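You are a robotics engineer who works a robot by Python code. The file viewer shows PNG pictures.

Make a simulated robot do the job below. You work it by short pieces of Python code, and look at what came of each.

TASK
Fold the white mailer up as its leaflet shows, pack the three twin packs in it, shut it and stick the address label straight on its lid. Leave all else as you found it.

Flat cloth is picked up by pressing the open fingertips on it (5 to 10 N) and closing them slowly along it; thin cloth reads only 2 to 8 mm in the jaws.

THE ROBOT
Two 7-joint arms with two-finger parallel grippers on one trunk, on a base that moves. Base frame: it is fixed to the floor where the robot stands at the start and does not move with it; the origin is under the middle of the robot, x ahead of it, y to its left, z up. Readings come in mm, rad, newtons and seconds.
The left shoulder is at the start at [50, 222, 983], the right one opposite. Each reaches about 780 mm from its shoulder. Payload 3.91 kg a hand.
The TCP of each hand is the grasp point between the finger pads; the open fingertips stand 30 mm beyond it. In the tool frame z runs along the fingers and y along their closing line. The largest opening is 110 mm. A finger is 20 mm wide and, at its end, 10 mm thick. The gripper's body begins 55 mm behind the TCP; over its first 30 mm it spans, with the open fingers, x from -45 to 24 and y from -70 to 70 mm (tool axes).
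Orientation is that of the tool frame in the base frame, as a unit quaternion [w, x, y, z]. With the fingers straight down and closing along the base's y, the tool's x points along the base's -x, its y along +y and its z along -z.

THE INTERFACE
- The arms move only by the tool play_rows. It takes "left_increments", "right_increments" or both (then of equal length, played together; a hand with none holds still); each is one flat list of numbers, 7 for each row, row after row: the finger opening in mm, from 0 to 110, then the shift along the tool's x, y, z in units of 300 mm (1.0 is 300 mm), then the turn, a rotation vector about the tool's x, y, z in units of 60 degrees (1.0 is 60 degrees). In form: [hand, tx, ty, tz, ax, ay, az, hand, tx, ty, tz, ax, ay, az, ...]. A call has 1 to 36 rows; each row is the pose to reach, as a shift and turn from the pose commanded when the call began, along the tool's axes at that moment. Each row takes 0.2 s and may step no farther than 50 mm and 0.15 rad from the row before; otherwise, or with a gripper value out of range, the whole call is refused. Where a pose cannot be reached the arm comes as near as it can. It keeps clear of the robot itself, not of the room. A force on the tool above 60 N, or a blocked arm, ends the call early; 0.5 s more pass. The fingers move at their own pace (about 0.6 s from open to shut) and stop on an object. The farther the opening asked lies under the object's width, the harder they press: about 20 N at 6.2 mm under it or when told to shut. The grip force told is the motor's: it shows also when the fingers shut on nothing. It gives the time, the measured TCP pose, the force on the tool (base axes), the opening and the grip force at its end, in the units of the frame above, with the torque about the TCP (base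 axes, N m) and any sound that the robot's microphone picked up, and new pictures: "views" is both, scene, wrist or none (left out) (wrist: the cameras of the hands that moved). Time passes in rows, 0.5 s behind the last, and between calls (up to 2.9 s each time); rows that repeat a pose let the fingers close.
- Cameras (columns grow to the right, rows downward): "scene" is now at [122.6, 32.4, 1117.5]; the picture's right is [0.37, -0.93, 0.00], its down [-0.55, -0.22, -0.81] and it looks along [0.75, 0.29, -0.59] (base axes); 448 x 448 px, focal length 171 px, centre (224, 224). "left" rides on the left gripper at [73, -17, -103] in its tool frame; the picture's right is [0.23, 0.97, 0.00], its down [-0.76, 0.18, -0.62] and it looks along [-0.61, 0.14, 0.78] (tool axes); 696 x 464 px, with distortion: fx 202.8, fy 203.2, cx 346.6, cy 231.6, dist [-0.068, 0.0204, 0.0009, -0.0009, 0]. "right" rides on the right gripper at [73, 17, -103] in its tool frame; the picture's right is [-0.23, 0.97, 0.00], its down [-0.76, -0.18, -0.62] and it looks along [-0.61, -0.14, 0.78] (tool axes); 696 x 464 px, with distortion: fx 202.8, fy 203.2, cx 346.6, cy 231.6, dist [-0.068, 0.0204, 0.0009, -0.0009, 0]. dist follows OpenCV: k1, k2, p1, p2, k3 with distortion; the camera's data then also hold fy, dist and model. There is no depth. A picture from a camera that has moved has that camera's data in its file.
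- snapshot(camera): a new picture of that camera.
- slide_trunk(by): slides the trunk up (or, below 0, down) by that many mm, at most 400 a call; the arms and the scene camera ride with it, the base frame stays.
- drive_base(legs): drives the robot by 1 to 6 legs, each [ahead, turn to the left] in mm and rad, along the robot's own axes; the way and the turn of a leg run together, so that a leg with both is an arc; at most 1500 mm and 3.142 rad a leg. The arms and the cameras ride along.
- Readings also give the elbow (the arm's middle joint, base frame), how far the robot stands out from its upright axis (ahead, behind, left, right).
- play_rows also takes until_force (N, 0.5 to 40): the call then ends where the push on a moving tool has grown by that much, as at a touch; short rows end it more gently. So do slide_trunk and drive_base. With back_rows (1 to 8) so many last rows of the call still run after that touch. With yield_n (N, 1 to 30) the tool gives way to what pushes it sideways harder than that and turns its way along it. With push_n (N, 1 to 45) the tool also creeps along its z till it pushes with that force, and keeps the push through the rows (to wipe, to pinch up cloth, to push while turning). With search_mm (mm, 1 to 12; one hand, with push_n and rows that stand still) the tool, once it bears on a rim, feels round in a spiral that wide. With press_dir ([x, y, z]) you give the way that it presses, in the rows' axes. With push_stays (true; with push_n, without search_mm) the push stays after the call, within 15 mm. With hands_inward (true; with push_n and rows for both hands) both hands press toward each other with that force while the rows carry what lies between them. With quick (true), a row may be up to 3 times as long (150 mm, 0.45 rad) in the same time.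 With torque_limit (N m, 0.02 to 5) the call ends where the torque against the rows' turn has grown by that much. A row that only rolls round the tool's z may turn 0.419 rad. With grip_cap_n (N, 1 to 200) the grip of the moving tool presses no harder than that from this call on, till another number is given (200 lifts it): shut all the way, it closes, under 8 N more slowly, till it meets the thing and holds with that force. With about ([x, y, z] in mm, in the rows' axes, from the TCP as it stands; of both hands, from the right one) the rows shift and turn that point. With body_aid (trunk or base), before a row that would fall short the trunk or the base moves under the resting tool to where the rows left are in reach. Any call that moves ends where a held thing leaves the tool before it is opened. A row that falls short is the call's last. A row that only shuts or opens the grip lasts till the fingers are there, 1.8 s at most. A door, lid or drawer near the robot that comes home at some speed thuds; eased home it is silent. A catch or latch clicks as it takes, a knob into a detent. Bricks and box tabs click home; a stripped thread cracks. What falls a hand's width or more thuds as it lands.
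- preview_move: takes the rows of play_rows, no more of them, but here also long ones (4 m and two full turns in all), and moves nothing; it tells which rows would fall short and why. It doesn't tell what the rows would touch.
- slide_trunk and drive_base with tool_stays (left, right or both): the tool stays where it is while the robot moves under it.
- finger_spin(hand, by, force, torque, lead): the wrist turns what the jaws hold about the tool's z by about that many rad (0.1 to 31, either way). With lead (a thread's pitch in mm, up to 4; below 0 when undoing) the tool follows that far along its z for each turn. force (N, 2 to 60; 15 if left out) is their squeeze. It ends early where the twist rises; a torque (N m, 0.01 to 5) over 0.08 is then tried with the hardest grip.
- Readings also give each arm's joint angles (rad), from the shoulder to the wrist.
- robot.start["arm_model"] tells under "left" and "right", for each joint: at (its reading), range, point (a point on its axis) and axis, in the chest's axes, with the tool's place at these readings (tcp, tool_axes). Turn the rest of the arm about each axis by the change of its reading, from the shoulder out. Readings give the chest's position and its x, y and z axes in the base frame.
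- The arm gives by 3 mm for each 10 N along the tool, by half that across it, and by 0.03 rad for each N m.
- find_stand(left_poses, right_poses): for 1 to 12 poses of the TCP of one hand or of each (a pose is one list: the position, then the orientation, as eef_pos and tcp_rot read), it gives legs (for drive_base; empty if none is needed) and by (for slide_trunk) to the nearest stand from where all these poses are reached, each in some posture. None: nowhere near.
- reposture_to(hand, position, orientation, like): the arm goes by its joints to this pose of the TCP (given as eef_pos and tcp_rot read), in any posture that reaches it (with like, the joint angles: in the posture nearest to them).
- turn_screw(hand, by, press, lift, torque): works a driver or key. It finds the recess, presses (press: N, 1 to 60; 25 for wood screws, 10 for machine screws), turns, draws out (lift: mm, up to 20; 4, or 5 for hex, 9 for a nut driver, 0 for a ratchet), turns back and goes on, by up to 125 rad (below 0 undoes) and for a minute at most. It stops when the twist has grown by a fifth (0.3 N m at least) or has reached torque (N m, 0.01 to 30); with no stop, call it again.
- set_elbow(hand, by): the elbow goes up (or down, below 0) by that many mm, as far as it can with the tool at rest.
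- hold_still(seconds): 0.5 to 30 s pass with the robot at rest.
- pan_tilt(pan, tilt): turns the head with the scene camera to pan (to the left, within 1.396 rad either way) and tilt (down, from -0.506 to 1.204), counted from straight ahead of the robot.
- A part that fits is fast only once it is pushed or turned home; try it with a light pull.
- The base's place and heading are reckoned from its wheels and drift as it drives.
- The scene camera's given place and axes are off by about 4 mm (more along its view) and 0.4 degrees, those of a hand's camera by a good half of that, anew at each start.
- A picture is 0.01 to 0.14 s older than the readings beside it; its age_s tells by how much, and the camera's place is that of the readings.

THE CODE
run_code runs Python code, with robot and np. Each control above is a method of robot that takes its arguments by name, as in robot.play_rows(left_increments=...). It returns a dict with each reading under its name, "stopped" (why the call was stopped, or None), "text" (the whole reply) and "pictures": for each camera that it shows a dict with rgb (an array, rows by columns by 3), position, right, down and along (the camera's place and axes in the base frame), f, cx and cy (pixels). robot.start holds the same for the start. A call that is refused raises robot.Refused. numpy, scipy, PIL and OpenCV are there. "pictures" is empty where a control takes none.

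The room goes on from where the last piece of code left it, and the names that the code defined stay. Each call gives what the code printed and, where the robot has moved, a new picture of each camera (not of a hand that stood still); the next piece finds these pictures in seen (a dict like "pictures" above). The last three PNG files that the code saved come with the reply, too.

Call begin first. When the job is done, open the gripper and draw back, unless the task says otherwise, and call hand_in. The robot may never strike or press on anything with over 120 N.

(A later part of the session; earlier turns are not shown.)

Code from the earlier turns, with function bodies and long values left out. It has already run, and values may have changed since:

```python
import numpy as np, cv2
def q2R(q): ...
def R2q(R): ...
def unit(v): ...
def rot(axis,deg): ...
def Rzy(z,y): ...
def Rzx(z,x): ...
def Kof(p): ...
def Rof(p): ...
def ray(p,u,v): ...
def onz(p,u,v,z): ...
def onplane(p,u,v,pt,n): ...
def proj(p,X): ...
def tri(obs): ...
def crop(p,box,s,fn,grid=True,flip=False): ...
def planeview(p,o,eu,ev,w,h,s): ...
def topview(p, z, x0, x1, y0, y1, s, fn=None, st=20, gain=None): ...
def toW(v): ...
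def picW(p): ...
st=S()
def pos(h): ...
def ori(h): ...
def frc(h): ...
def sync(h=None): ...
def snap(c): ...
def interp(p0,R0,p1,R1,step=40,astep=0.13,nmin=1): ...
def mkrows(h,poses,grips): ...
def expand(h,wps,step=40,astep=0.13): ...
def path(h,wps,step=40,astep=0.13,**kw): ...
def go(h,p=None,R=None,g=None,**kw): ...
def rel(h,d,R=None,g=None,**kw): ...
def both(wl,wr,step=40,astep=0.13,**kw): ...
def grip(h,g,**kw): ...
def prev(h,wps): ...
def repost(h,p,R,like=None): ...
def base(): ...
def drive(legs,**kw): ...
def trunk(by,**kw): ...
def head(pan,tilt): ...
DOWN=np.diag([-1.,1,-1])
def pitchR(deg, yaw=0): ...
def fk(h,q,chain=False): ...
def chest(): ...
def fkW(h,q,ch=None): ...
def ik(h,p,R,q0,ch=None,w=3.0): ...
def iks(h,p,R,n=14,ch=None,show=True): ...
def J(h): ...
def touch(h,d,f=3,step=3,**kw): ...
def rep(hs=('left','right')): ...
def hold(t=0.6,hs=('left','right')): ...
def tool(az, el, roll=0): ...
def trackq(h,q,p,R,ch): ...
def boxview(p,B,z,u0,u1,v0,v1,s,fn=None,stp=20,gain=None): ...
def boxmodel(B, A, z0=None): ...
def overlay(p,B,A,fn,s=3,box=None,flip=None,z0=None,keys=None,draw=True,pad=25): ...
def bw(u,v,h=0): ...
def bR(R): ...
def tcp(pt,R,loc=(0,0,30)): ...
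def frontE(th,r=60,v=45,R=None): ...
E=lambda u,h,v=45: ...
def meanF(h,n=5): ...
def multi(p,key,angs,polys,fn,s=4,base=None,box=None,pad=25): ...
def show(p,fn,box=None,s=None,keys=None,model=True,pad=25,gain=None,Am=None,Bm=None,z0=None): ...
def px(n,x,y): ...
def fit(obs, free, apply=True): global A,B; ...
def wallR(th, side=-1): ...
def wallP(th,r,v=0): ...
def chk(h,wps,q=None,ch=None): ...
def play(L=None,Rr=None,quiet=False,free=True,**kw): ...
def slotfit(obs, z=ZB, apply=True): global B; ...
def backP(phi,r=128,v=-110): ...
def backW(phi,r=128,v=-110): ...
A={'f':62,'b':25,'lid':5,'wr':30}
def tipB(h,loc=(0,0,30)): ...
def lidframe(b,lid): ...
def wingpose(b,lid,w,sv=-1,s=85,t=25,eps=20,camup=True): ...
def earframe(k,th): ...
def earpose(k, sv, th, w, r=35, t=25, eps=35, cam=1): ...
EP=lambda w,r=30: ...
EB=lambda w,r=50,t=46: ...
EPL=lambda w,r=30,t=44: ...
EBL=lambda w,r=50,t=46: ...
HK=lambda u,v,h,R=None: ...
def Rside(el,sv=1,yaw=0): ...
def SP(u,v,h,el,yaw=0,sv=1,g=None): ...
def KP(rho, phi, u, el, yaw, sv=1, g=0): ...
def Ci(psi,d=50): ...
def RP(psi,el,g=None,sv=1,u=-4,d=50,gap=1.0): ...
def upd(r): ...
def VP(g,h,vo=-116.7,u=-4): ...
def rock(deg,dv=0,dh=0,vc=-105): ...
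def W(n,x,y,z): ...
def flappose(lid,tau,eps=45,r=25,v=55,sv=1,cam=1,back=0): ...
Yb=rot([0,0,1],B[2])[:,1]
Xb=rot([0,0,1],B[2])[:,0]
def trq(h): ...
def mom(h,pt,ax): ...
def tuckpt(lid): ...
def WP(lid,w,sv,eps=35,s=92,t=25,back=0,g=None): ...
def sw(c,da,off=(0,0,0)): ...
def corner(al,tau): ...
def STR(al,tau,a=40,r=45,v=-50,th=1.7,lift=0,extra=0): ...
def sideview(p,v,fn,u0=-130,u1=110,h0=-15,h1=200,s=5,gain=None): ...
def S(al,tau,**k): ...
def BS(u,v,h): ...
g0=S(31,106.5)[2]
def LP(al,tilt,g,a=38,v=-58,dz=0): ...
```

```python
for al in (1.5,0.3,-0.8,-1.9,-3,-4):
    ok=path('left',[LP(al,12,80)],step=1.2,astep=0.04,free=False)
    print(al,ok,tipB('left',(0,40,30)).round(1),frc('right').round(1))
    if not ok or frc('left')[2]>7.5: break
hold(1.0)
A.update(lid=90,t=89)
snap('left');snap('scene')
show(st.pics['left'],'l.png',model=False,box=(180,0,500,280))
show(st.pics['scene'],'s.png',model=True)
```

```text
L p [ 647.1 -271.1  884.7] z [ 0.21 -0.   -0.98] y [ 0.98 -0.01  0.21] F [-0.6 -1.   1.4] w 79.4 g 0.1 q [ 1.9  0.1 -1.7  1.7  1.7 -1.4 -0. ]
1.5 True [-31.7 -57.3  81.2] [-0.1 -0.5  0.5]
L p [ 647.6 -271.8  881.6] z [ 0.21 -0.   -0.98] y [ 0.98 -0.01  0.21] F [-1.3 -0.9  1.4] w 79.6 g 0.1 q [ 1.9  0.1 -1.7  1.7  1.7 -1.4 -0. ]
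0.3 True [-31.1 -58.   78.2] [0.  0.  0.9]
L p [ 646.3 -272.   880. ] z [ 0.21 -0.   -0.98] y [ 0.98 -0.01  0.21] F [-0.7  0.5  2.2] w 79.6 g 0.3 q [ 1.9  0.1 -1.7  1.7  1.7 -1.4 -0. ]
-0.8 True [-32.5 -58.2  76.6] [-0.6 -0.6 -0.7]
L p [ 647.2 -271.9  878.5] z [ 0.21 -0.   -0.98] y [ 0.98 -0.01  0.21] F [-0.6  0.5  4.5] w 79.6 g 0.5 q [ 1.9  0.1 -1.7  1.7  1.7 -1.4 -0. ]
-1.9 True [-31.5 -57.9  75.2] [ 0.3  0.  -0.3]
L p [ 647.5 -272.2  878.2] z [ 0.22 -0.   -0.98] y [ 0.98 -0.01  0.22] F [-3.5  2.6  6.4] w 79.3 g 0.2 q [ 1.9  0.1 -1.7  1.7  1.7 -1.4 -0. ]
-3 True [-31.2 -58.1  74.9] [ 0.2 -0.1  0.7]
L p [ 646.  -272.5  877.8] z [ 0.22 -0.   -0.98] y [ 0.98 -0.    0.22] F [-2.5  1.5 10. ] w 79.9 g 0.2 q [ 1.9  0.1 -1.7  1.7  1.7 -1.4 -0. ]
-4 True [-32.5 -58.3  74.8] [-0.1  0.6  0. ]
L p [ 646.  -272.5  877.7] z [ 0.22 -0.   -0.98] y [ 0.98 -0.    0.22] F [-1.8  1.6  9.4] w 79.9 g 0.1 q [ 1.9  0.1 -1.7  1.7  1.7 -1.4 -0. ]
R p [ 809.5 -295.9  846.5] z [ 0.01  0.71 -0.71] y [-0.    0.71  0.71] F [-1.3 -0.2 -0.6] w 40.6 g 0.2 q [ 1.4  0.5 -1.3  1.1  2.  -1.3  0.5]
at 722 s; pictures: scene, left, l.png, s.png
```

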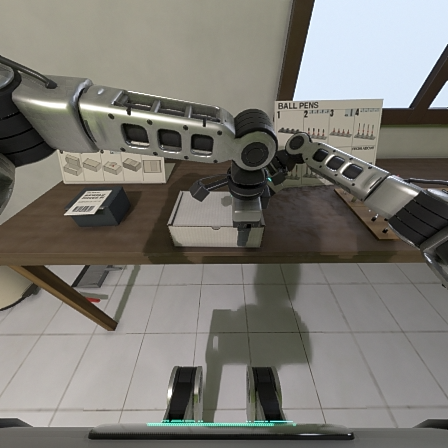

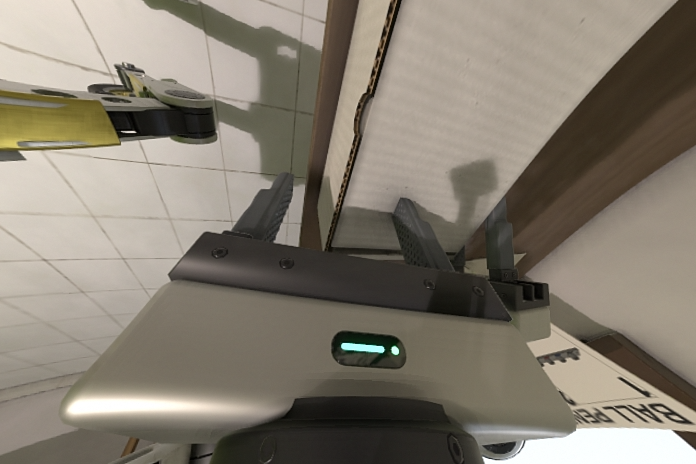

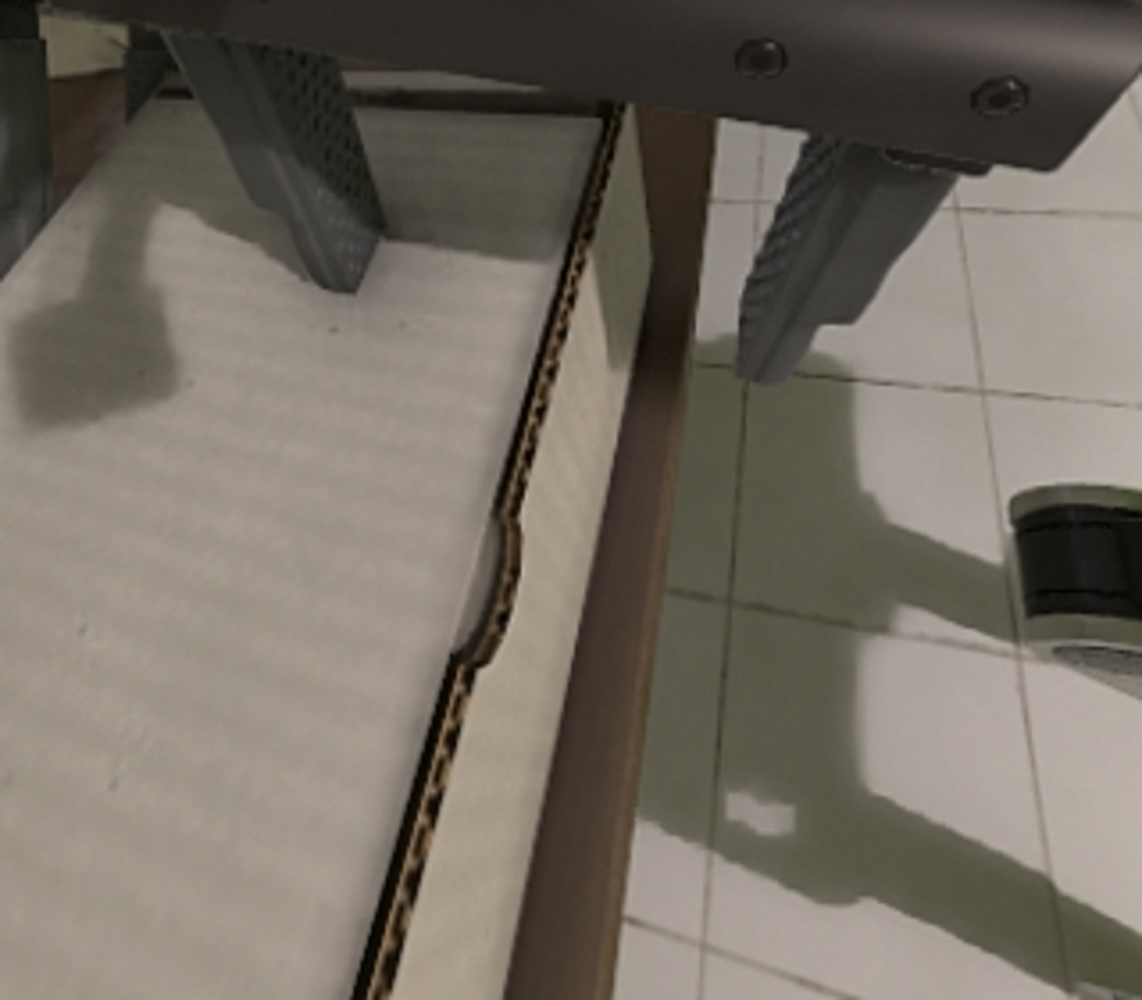

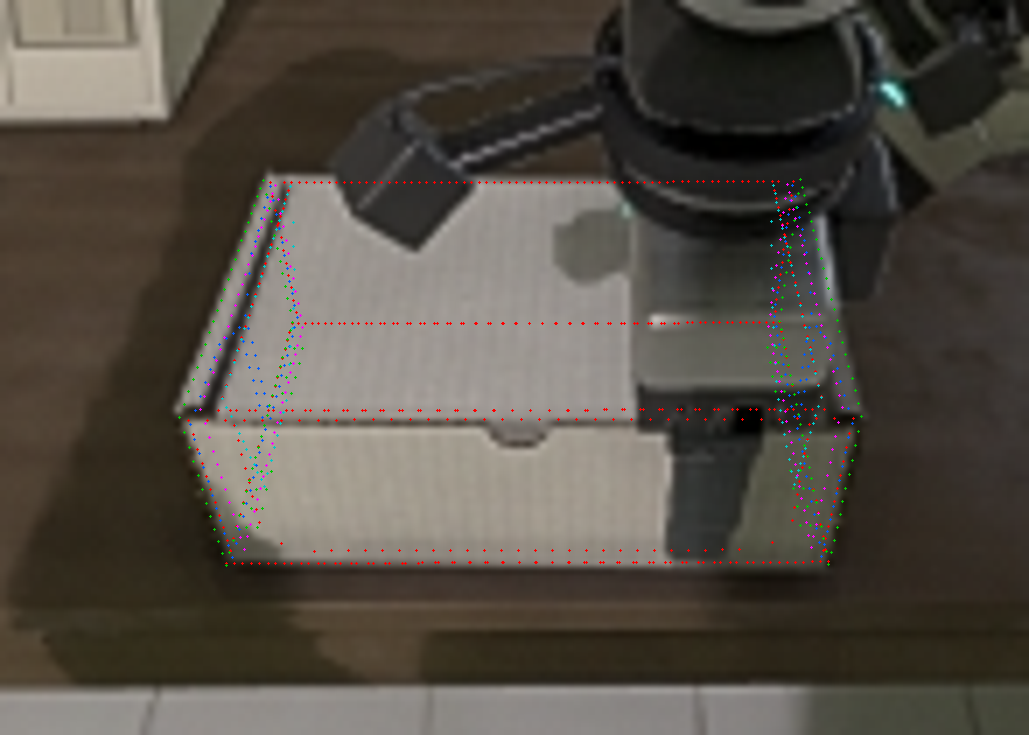

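```python
hold(3,('left',))
path('left',[LP(0,12,80),LP(0,12,80,dz=14)],step=1.5,free=False)
snap('left'); pA=st.pics['left']
hold(10,('left',))
snap('left');snap('scene')
show(pA,'a.png',model=False,box=(200,0,460,280))
show(st.pics['left'],'l.png',model=False,box=(200,0,460,280))
show(st.pics['scene'],'s.png',model=True)
```

```text
L p [ 646.  -272.5  877.7] z [ 0.22 -0.   -0.98] y [ 0.98 -0.    0.22] F [-1.8  1.8  9.9] w 79.9 g 0.7 q [ 1.9  0.1 -1.7  1.7  1.7 -1.4 -0. ]
L p [ 647.  -270.3  894.6] z [ 0.21 -0.   -0.98] y [ 0.98 -0.01  0.21] F [-0.4  0.2  0.3] w 79.8 g 0.1 q [ 1.9  0.1 -1.7  1.7  1.7 -1.4 -0.1]
L p [ 647.1 -270.3  894.3] z [ 0.21 -0.   -0.98] y [ 0.98 -0.01  0.21] F [ 0.7  0.2 -1.1] w 79.8 g 0.0 q [ 1.9  0.1 -1.7  1.7  1.7 -1.4 -0.1]
at 739 s; pictures: scene, left, a.png, l.png, s.png
```

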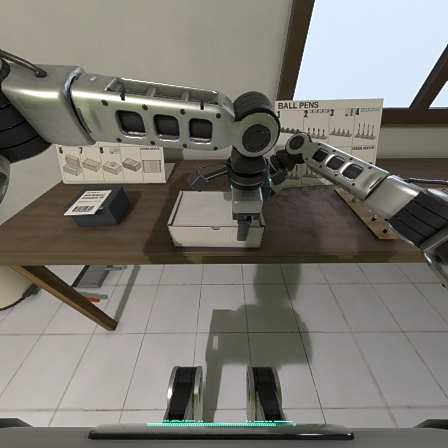

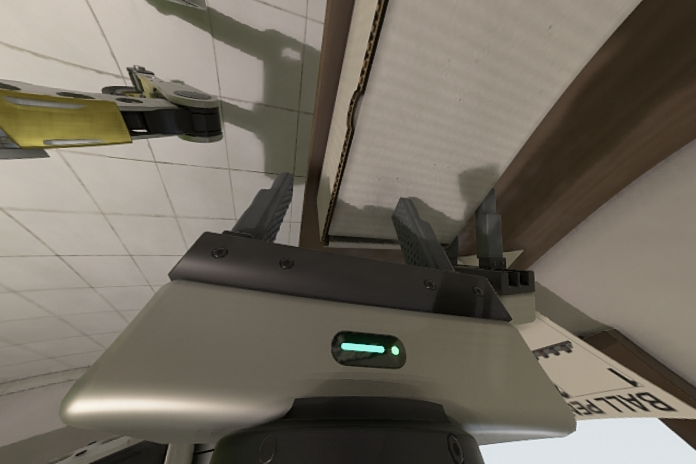

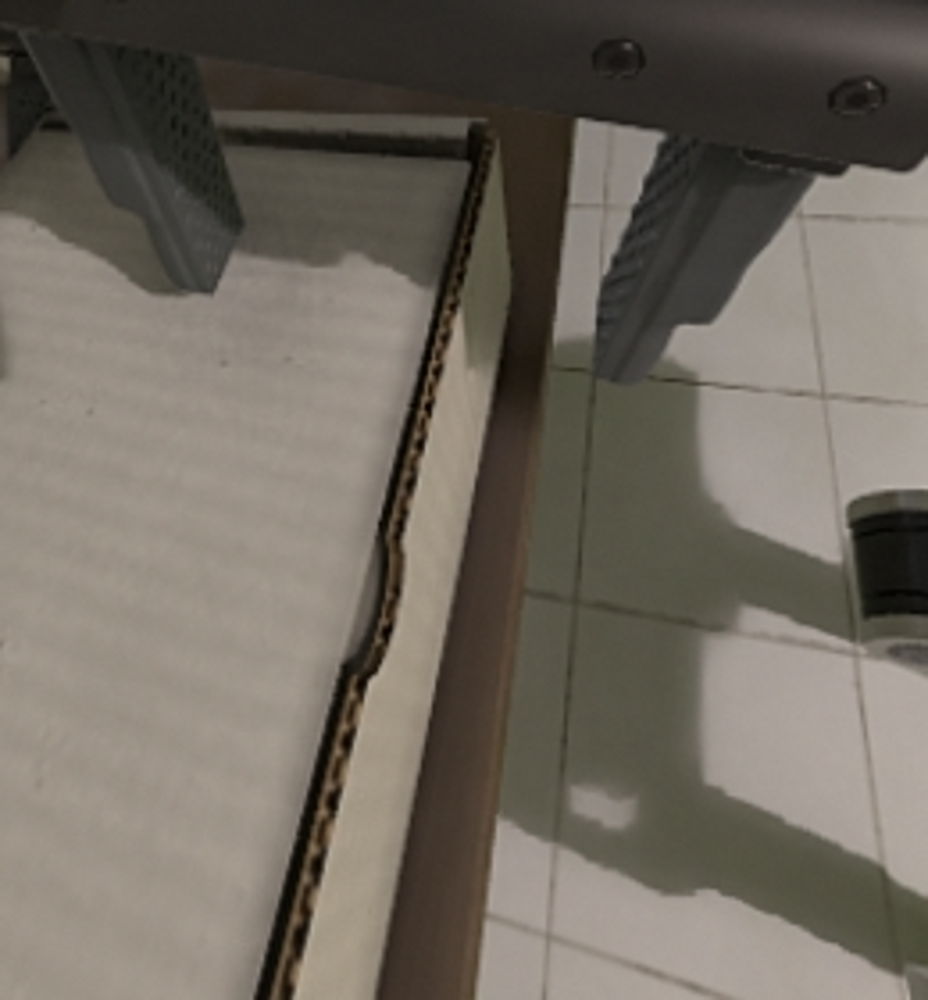

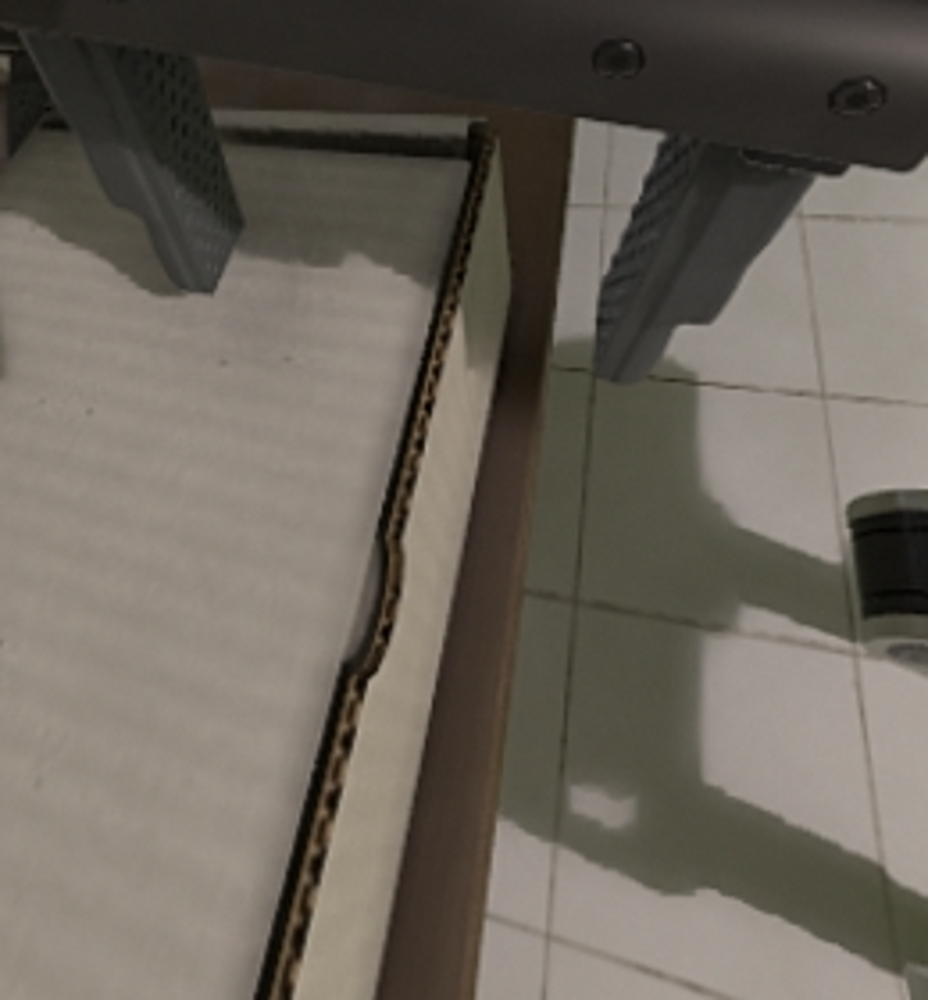

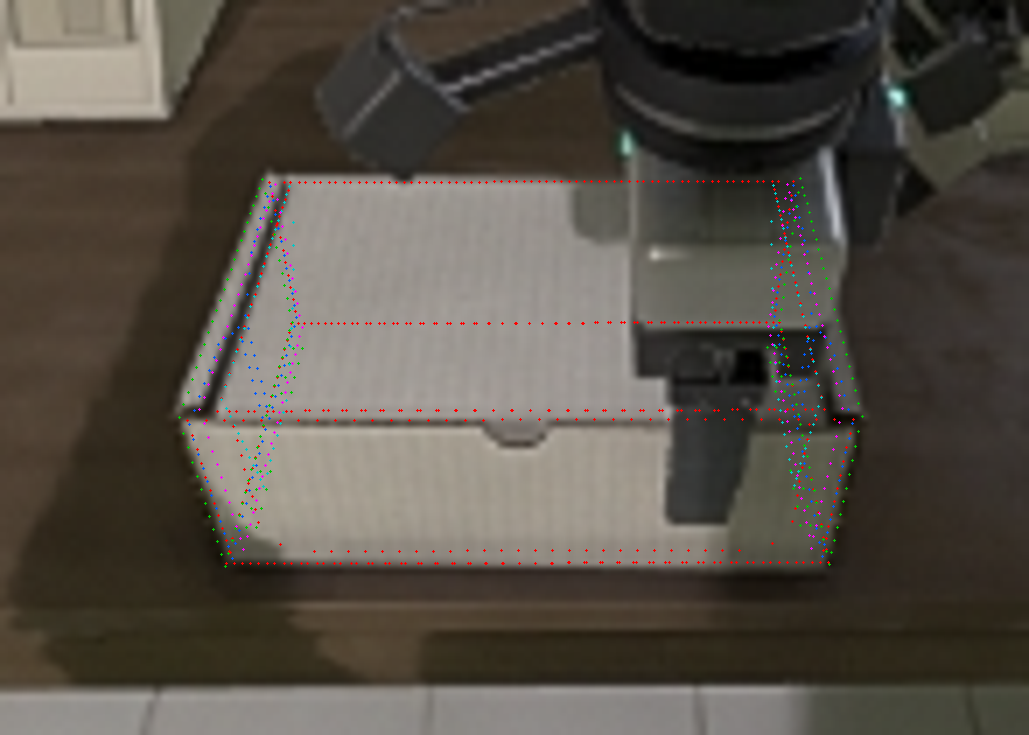

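```python
path('left',[([660,-255,960],pitchR(85,-90),80.)],step=20)
path('right',[BS(100,-60,42)],step=5)
path('right',[BS(98,-135,85),([790,-440,935],Rside(65,-1),40.),([720,-450,960],DOWN,40.)],step=20,astep=0.1)
wl=[([690,-130,980],pitchR(80,-50),110.),([760,-20,970],pitchR(60,-15),110.),([860,30,930],pitchR(38,0),110.),([930,45,890],pitchR(30,0),110.)]
chk('left',wl)
path('left',wl,step=22,astep=0.1)
snap('left')
show(st.pics['left'],'l.png',model=False,box=(200,80,600,300))
```

```text
L p [ 660.7 -254.7  957.7] z [ 0.   -0.09 -1.  ] y [ 1. -0.  0.] F [-0.7 -0.7 -0.1] w 79.8 g 0.0 q [ 1.9  0.2 -1.6  1.5  2.  -1.6 -0.3]
R p [ 823.4 -297.9  845.2] z [ 0.    0.71 -0.71] y [-0.    0.71  0.71] F [-0.6 -0.  -0.1] w 40.6 g 0.1 q [ 1.4  0.4 -1.2  0.9  2.  -1.3  0.4]
R p [ 719.7 -452.1  961.3] z [-0.  0. -1.] y [0. 1. 0.] F [-0.7 -0.7 -0.4] w 40.6 g 0.1 q [ 1.8  0.7 -1.5  1.5  1.7 -1.8  0.8]
   [ 690. -130.  980.] [ 2.   0.6 -1.6  1.7  1.9 -1.6  0.2] err 0.0 m 0.43 elb [ 529.  141. 1109.] wr [ 669. -105. 1167.]
   [760. -20. 970.] [ 1.8  0.9 -1.5  1.8  1.5 -1.4  0.6] err 0.0 m 0.49 elb [ 485.  214. 1057.] wr [ 668.    5. 1135.]
   [860.  30. 930.] [ 1.4  0.9 -1.2  1.7  0.8 -1.1  0.8] err 0.0 m 0.73 elb [494. 209. 982.] wr [ 710.   30. 1047.]
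   [930.  45. 890.] [ 1.2  0.7 -1.   1.4  0.6 -0.9  0.7] err 0.0 m 0.97 elb [513. 174. 930.] wr [765.  45. 985.]
L p [928.3  43.6 889.6] z [ 0.86 -0.   -0.5 ] y [ 0.  1. -0.] F [ 0.1  0.1 -0.4] w 109.4 g 0.0 q [ 1.7  0.8 -1.9  1.4  0.8 -0.6  1.1]
at 750 s; pictures: scene, right, left, l.png
```

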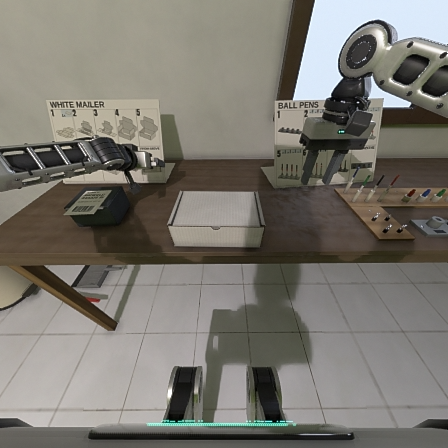

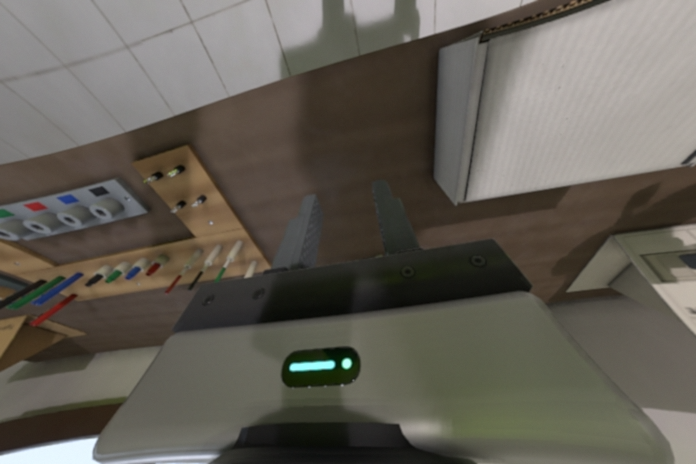

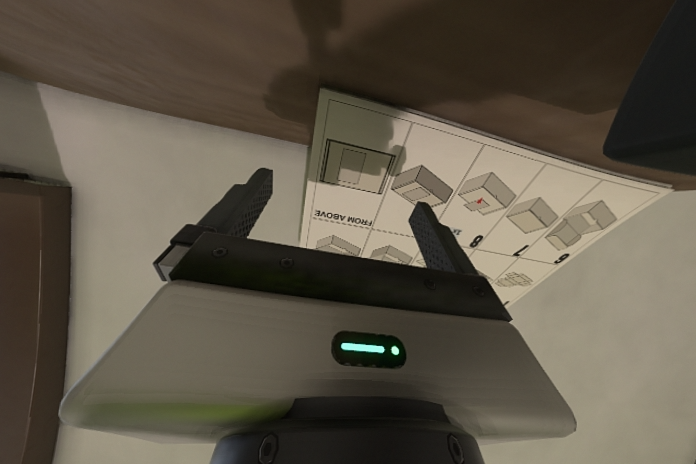

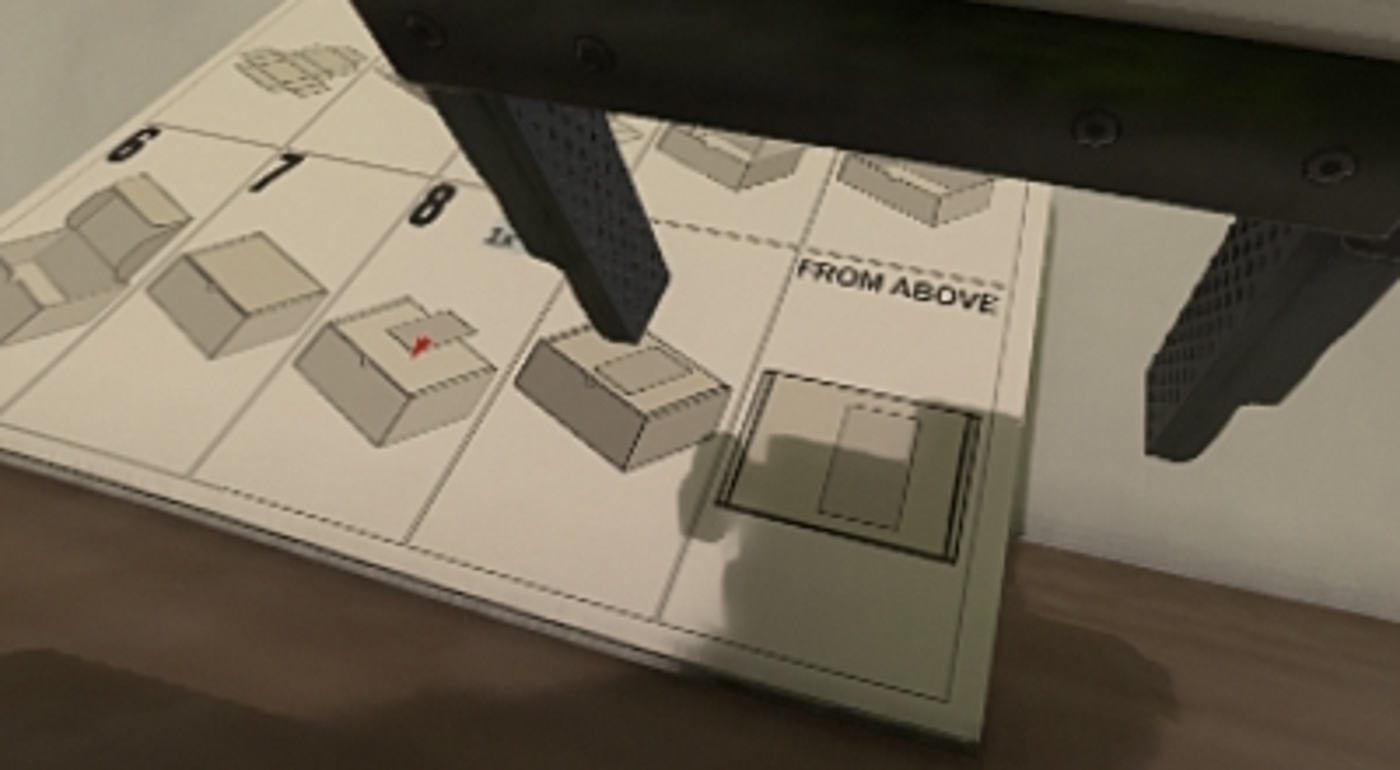

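```python
import cv2
H=cv2.getPerspectiveTransform(np.float32([(767,370),(982,412),(956,563),(716,504)]),np.float32([(74,115.7),(74,-115.7),(-74,-115.7),(-74,115.7)]))
q=cv2.perspectiveTransform(np.float32([[(846,405),(920,419),(896,529),(819,511)]]),H)[0]; print(q.round(1),q.mean(0).round(1))
wl=[([860,40,935],pitchR(40,0),110.),([800,90,965],pitchR(70,0),110.),([770,125,950],DOWN,110.)]
chk('left',wl)
path('left',wl,step=22,astep=0.1)
snap('left'); pL1=st.pics['left']
show(pL1,'a.png',model=False,box=(200,0,520,280))
topview(pL1,850,680,860,70,220,5,'t.png')
```

```text
[[ 52.4  20.8]
 [ 53.4 -56.6]
 [-57.5 -57.5]
 [-57.9  16.7]] [ -2.4 -19.2]
   [860.  40. 935.] [ 1.4  0.9 -1.2  1.6  0.9 -1.2  0.8] err 0.0 m 0.84 elb [492. 209. 985.] wr [ 714.   40. 1057.]
   [800.  90. 965.] [ 1.8  0.9 -1.5  1.4  1.5 -1.5  0.5] err 0.0 m 0.47 elb [ 485.  209. 1063.] wr [ 735.   90. 1144.]
   [770. 125. 950.] [ 1.9  0.8 -1.7  1.1  1.7 -1.8  0.3] err 0.0 m 0.24 elb [ 496.  193. 1080.] wr [ 770.  125. 1140.]
L p [771.9 124.9 949.3] z [-0.  0. -1.] y [0. 1. 0.] F [-0.   0.2  0.4] w 109.4 g 0.1 q [ 2.   0.8 -1.8  1.1  1.8 -1.7  0.3]
at 754 s; pictures: scene, left, a.png, t.png
```

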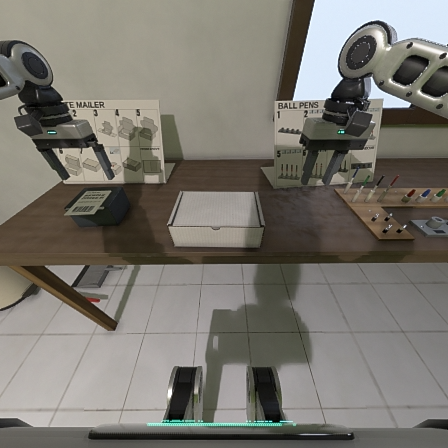

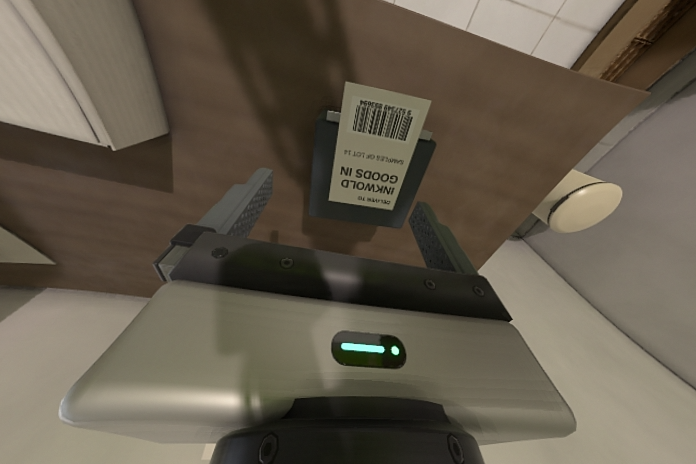

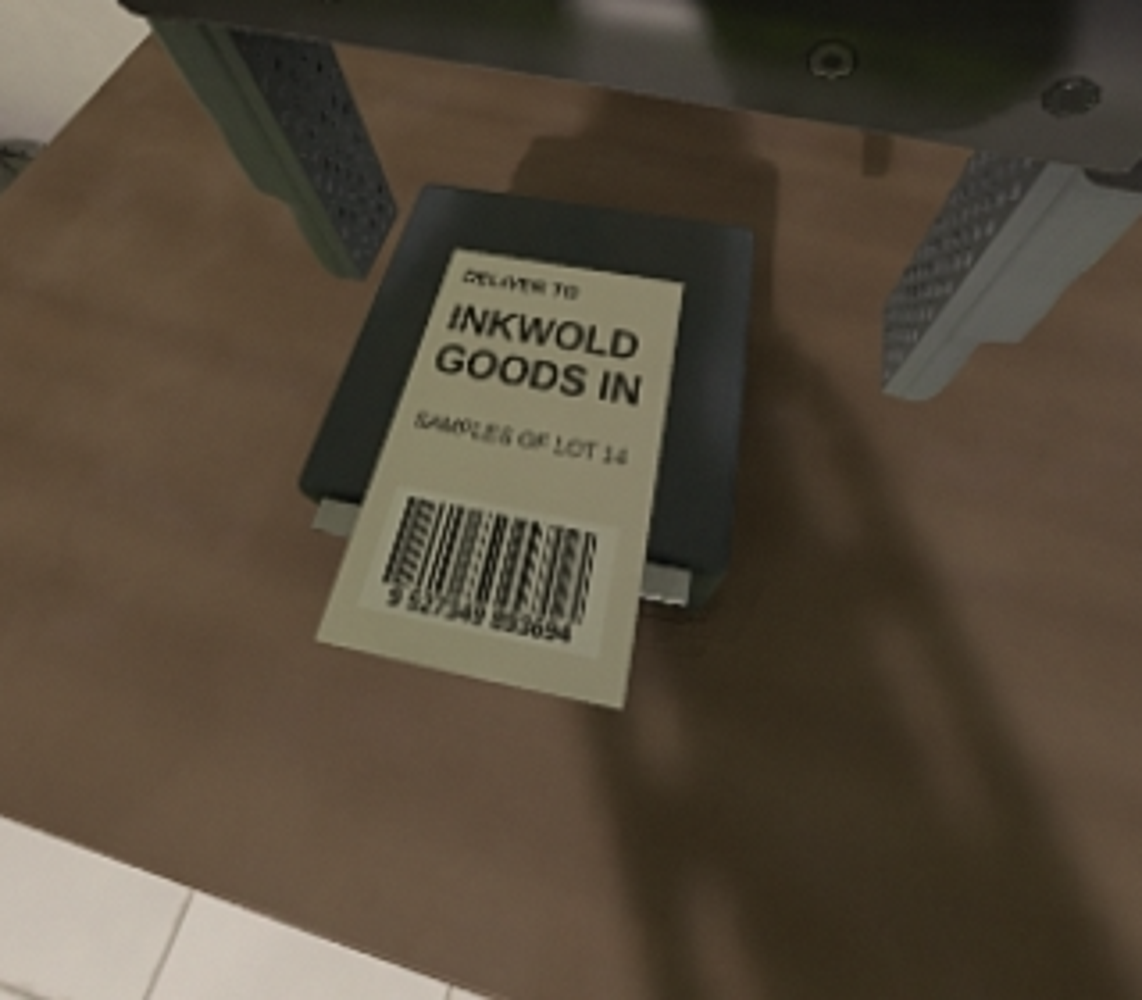

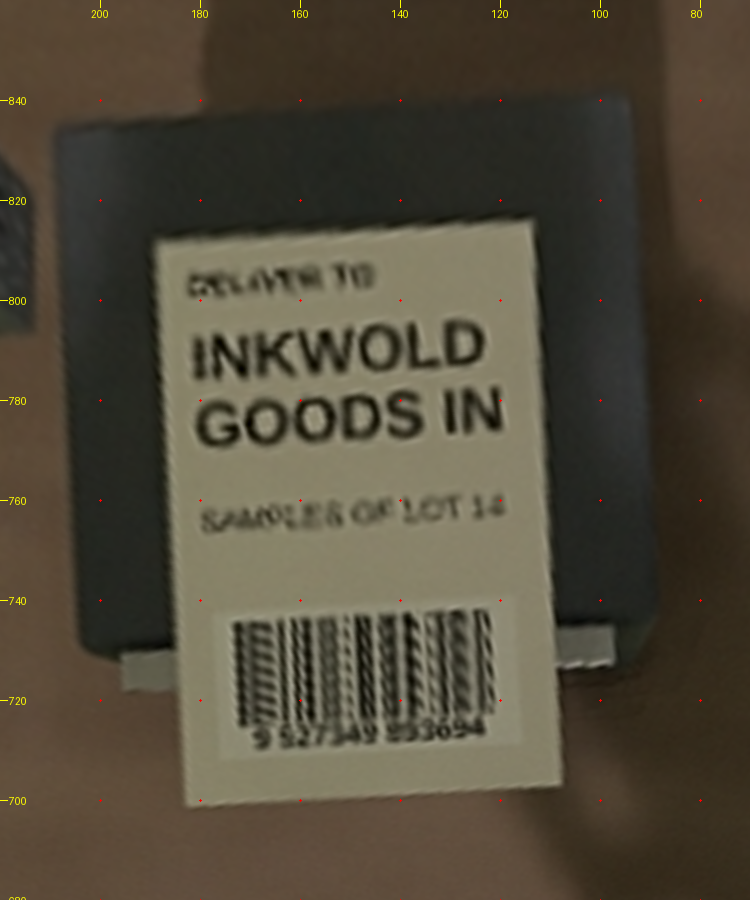

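```python
def RL(az,el): 
    z=rot([0,0,1],az)@np.array([np.cos(np.radians(el)),0,-np.sin(np.radians(el))]); return Rzx(z,rot([0,0,1],az)@np.array([0,1.,0]))
print(RL(3,2).round(2), (tool(3,2,90)).round(2), tool(3,2,-90).round(2))
Fc=np.array([700.9,145.1,849.3]); dl=rot([0,0,1],3.05)@np.array([1.,0,0])
Rp=RL(3.05,2)
wl=[([700,150,965],rot([0,0,1],-40)@DOWN,24.),([660,160,950],RL(0,65),24.),([655,160,905],RL(3,35),24.),(tcp(Fc-dl*28+[0,0,12],RL(3,12)),RL(3,12),24.),(tcp(Fc-dl*20,Rp),Rp,24.)]
chk('left',wl+[(tcp(Fc+dl*15,Rp),Rp)])
prev('left',wl+[(tcp(Fc+dl*15,Rp),Rp)])
```

```text
[[-0.05  0.03  1.  ]
 [ 1.    0.    0.05]
 [-0.    1.   -0.03]] [[-0.05  0.03  1.  ]
 [ 1.    0.    0.05]
 [-0.    1.   -0.03]] [[ 0.05 -0.03  1.  ]
 [-1.   -0.    0.05]
 [-0.   -1.   -0.03]]
   [700. 150. 965.] [ 2.   1.1 -1.8  1.5  1.8 -1.8 -0.3] err 0.0 m 0.18 elb [ 437.  240. 1079.] wr [ 700.  150. 1155.]
   [660. 160. 950.] [ 1.6  1.5 -1.2  2.   1.5 -1.6 -1.1] err 0.0 m 0.23 elb [ 341.  285. 1018.] wr [ 580.  160. 1122.]
   [655. 160. 905.] [ 1.   1.8 -1.1  2.3  0.9 -0.7 -0.6] err 0.0 m 0.17 elb [ 245.  284. 1050.] wr [ 500.  152. 1014.]
   [644. 142. 868.] [ 0.6  1.8 -1.2  2.4 -0.6 -0.8  0.5] err 0.0 m 0.09 elb [ 266.  284. 1060.] wr [458. 132. 907.]
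   [651. 142. 850.] [ 0.3  1.7 -1.1  2.3 -0.9 -1.   0.7] err 0.0 m 0.19 elb [ 292.  289. 1030.] wr [461. 132. 857.]
   [686. 144. 850.] [ 0.3  1.6 -0.9  2.2 -0.8 -0.9  0.6] err 0.0 m 0.29 elb [ 303.  289. 1006.] wr [496. 134. 857.]
every row is in reach
at 754 s; pictures: scene
```

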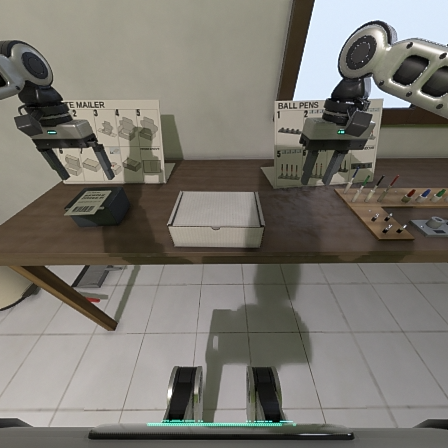

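```python
ok=path('left',wl,step=20,astep=0.1)
snap('left'); pL2=st.pics['left']
show(pL2,'l.png',model=False,box=(220,60,480,300))
for nm,P in (('FL',(698.8,182.8,850)),('FR',(703,107.4,850)),('BL',(812,189,850)),('BR',(816,113.2,850))):
    print(nm,np.round(proj(pL2,np.array(P,float)),1))
```

```text
L p [651.5 142.7 848.9] z [ 1.    0.05 -0.04] y [0.04 0.01 1.  ] F [ 0.4  0.4 -0.7] w 23.6 g 0.0 q [ 2.   1.8 -2.6  2.3 -0.9 -0.8  0.5]
FL [361.2 143.7]
FR [339.2 225.7]
BL [359.  117.7]
BR [344.4 177. ]
at 760 s; pictures: scene, left, l.png
```

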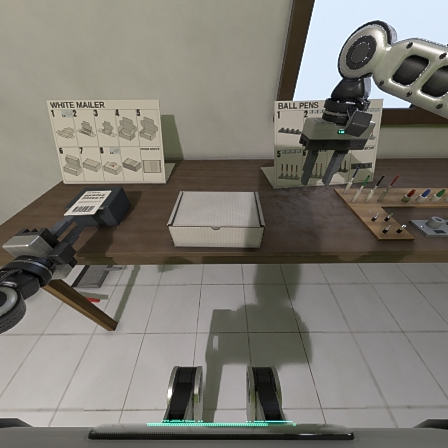

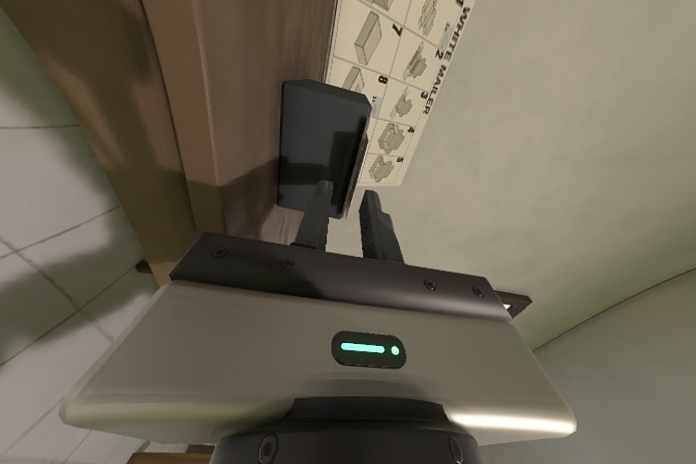

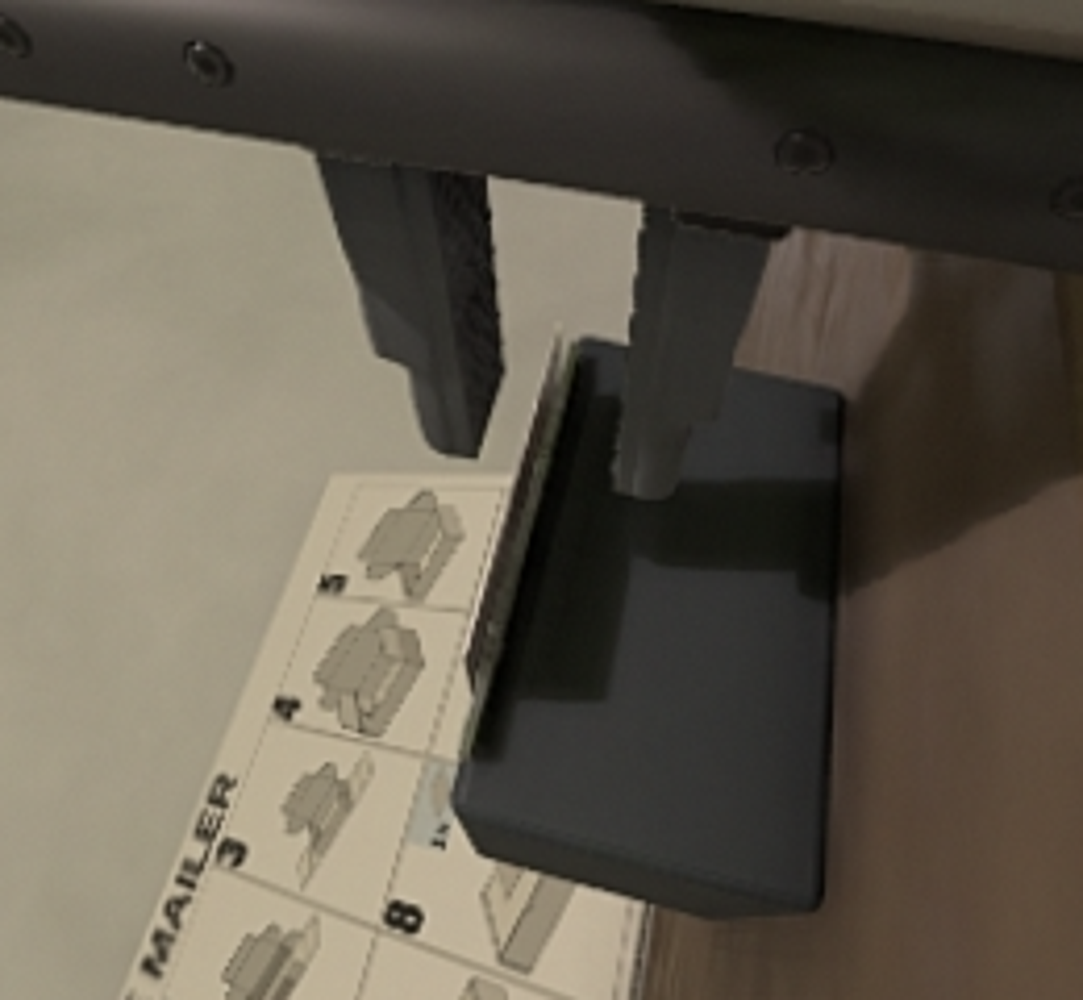

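```python
print(tri([px('a',316,640),px('l',467,657)]))
print(tri([px('a',623,709),px('l',558,325)]))
print(pos('left')+ori('left')[:,2]*30)
```

```text
(array([699.08 , 183.322, 853.374]), [1.8, 1.8])
(array([704.295, 109.732, 854.983]), [2.4, 2.4])
[681.422 144.306 847.784]
at 760 s; pictures: none, as the robot has not moved
```

```python
Fc=np.array([701.2,146,856.0])
path('left',[(tcp(Fc-dl*20,Rp),Rp,24.)],step=5)
ok=path('left',[(tcp(Fc+dl*14,Rp),Rp,24.)],step=4,until_force=2.5)
snap('left');snap('scene')
show(st.pics['left'],'l.png',model=False,box=(270,110,430,270))
show(st.pics['scene'],'s.png',model=False,box=(20,170,150,280))
print(pos('left')+ori('left')[:,2]*30)
```

```text
L p [650.9 144.4 857.9] z [ 1.    0.05 -0.04] y [0.04 0.01 1.  ] F [0.4 0.2 0.1] w 23.6 g 0.1 q [ 1.9  1.8 -2.4  2.4 -0.8 -0.8  0.5]
L p [684.5 144.5 857.6] z [ 1.    0.05 -0.04] y [0.04 0.   1.  ] F [0.1 0.1 0.4] w 23.6 g 0.1 q [ 1.9  1.6 -2.4  2.2 -0.8 -0.8  0.6]
[714.406 146.06  856.519]
at 763 s; pictures: scene, left, l.png, s.png
```

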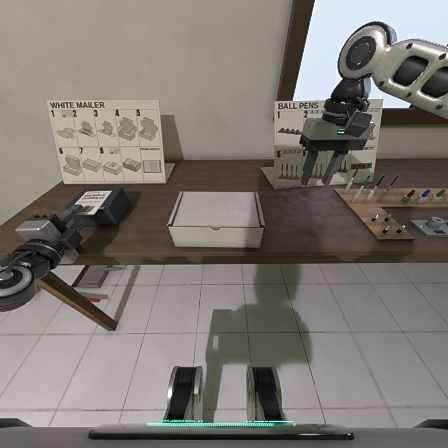

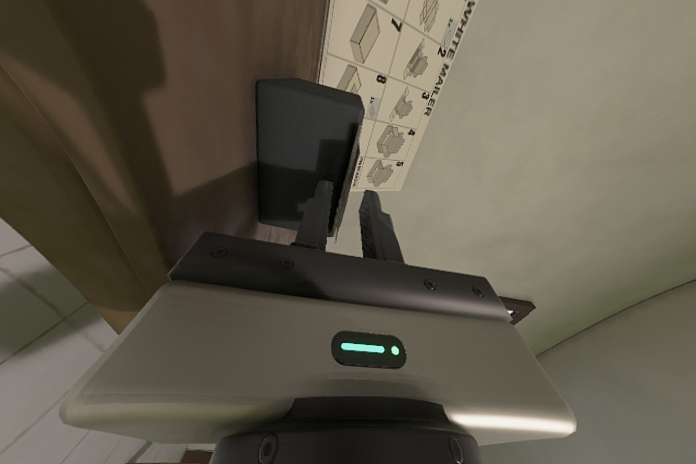

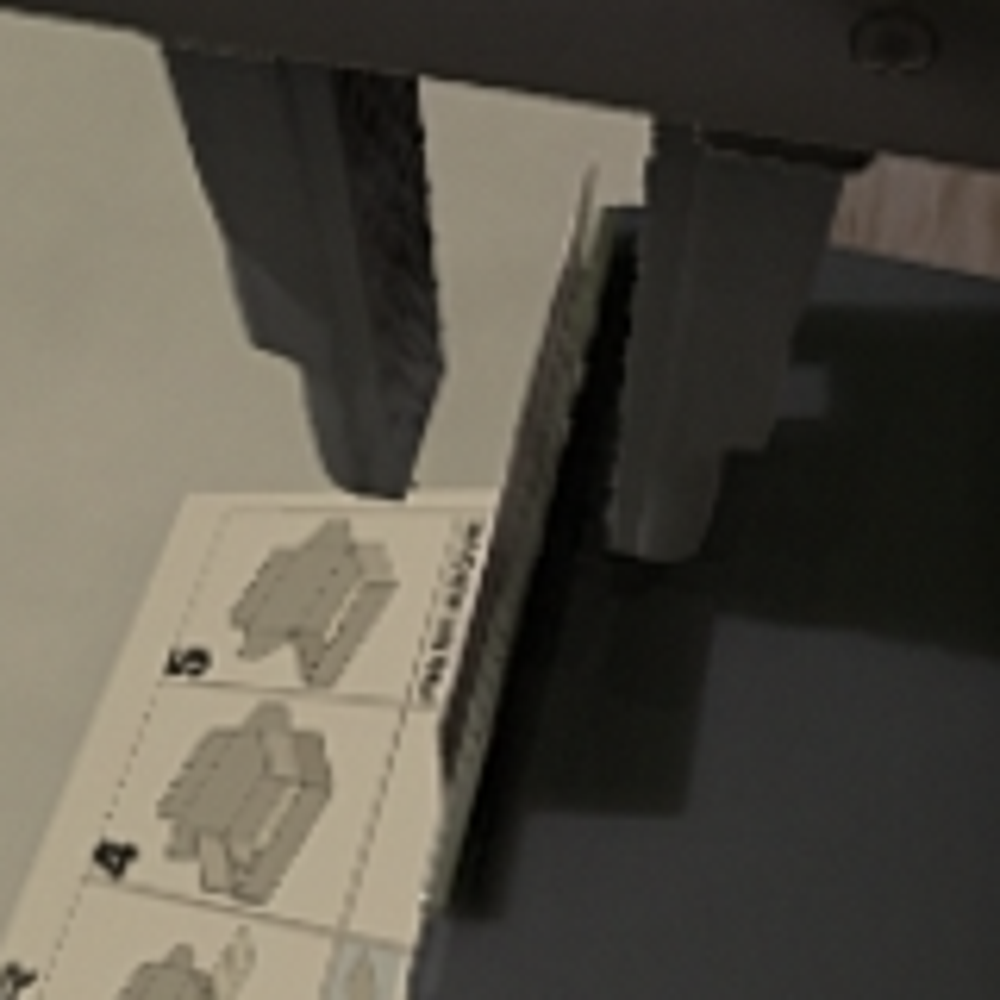

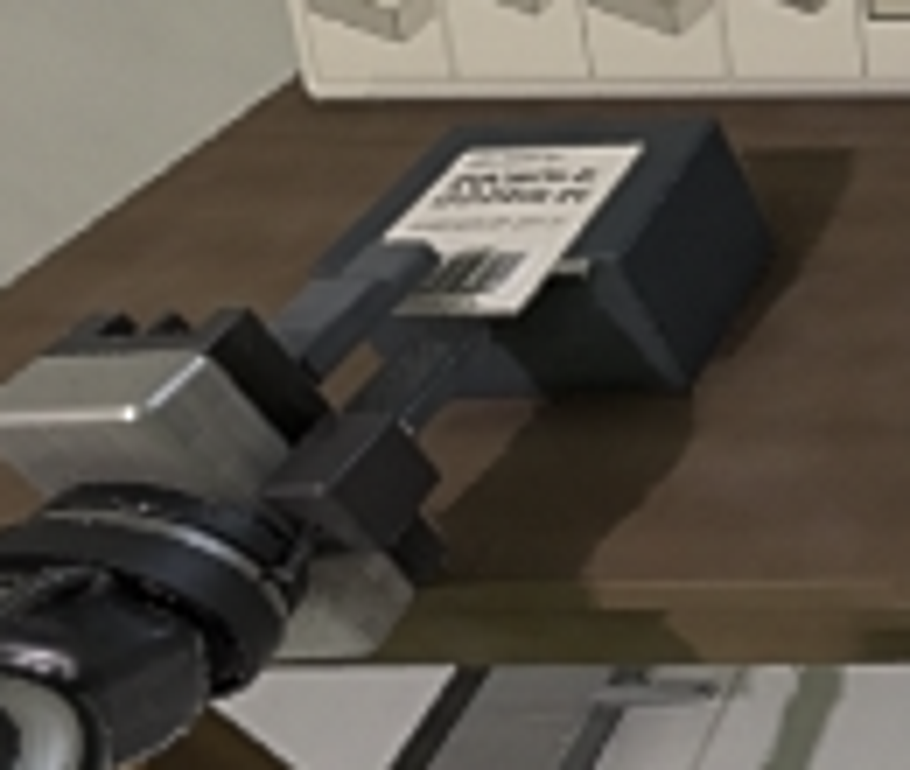

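```python
Fc[2]=855.5
path('left',[(tcp(Fc+dl*15.5,Rp),Rp,24.)],step=3)
grip('left',0); hold(0.8,('left',))
pg=tcp(Fc+dl*15.5,Rp)
for d,z in ((3,1),(8,3),(16,6)):
    ok=path('left',[(pg-dl*d+[0,0,z],Rp)],step=2,free=False)
    if not ok or np.linalg.norm(frc('left'))>8: break
snap('left');snap('scene')
show(st.pics['left'],'l.png',model=False,box=(270,90,430,270))
show(st.pics['scene'],'s.png',model=False,box=(20,170,150,280))
```

```text
L p [687.9 145.6 857.1] z [ 1.    0.05 -0.04] y [0.04 0.   1.  ] F [0.5 0.4 0.5] w 23.6 g 0.1 q [ 1.9  1.6 -2.4  2.2 -0.8 -0.8  0.6]
L p [688.  145.6 857.3] z [ 1.    0.05 -0.03] y [0.03 0.   1.  ] F [-0.1 -0.5  0.4] w 0.0 g 19.4 q [ 1.9  1.6 -2.4  2.2 -0.8 -0.8  0.6]
L p [688.  145.6 857.2] z [ 1.    0.05 -0.03] y [0.03 0.   1.  ] F [ 0.2 -0.3  1.5] w 0.0 g 19.1 q [ 1.9  1.6 -2.4  2.2 -0.8 -0.8  0.6]
L p [687.9 145.6 857.4] z [ 1.    0.05 -0.03] y [0.03 0.   1.  ] F [5.2 0.6 0.7] w 0.0 g 19.1 q [ 1.9  1.6 -2.4  2.2 -0.8 -0.8  0.6]
L p [679.6 145.6 858.1] z [ 1.    0.05 -0.03] y [0.03 0.   1.  ] F [ 0.7 -0.   1.5] w 0.0 g 19.0 q [ 1.8  1.7 -2.4  2.3 -0.8 -0.8  0.6]
L p [670.  143.8 861.6] z [ 1.    0.05 -0.04] y [0.04 0.   1.  ] F [-0.4  0.  -0.2] w 0.0 g 19.5 q [ 1.8  1.7 -2.4  2.3 -0.8 -0.8  0.5]
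at 769 s; pictures: scene, left, l.png, s.png
```

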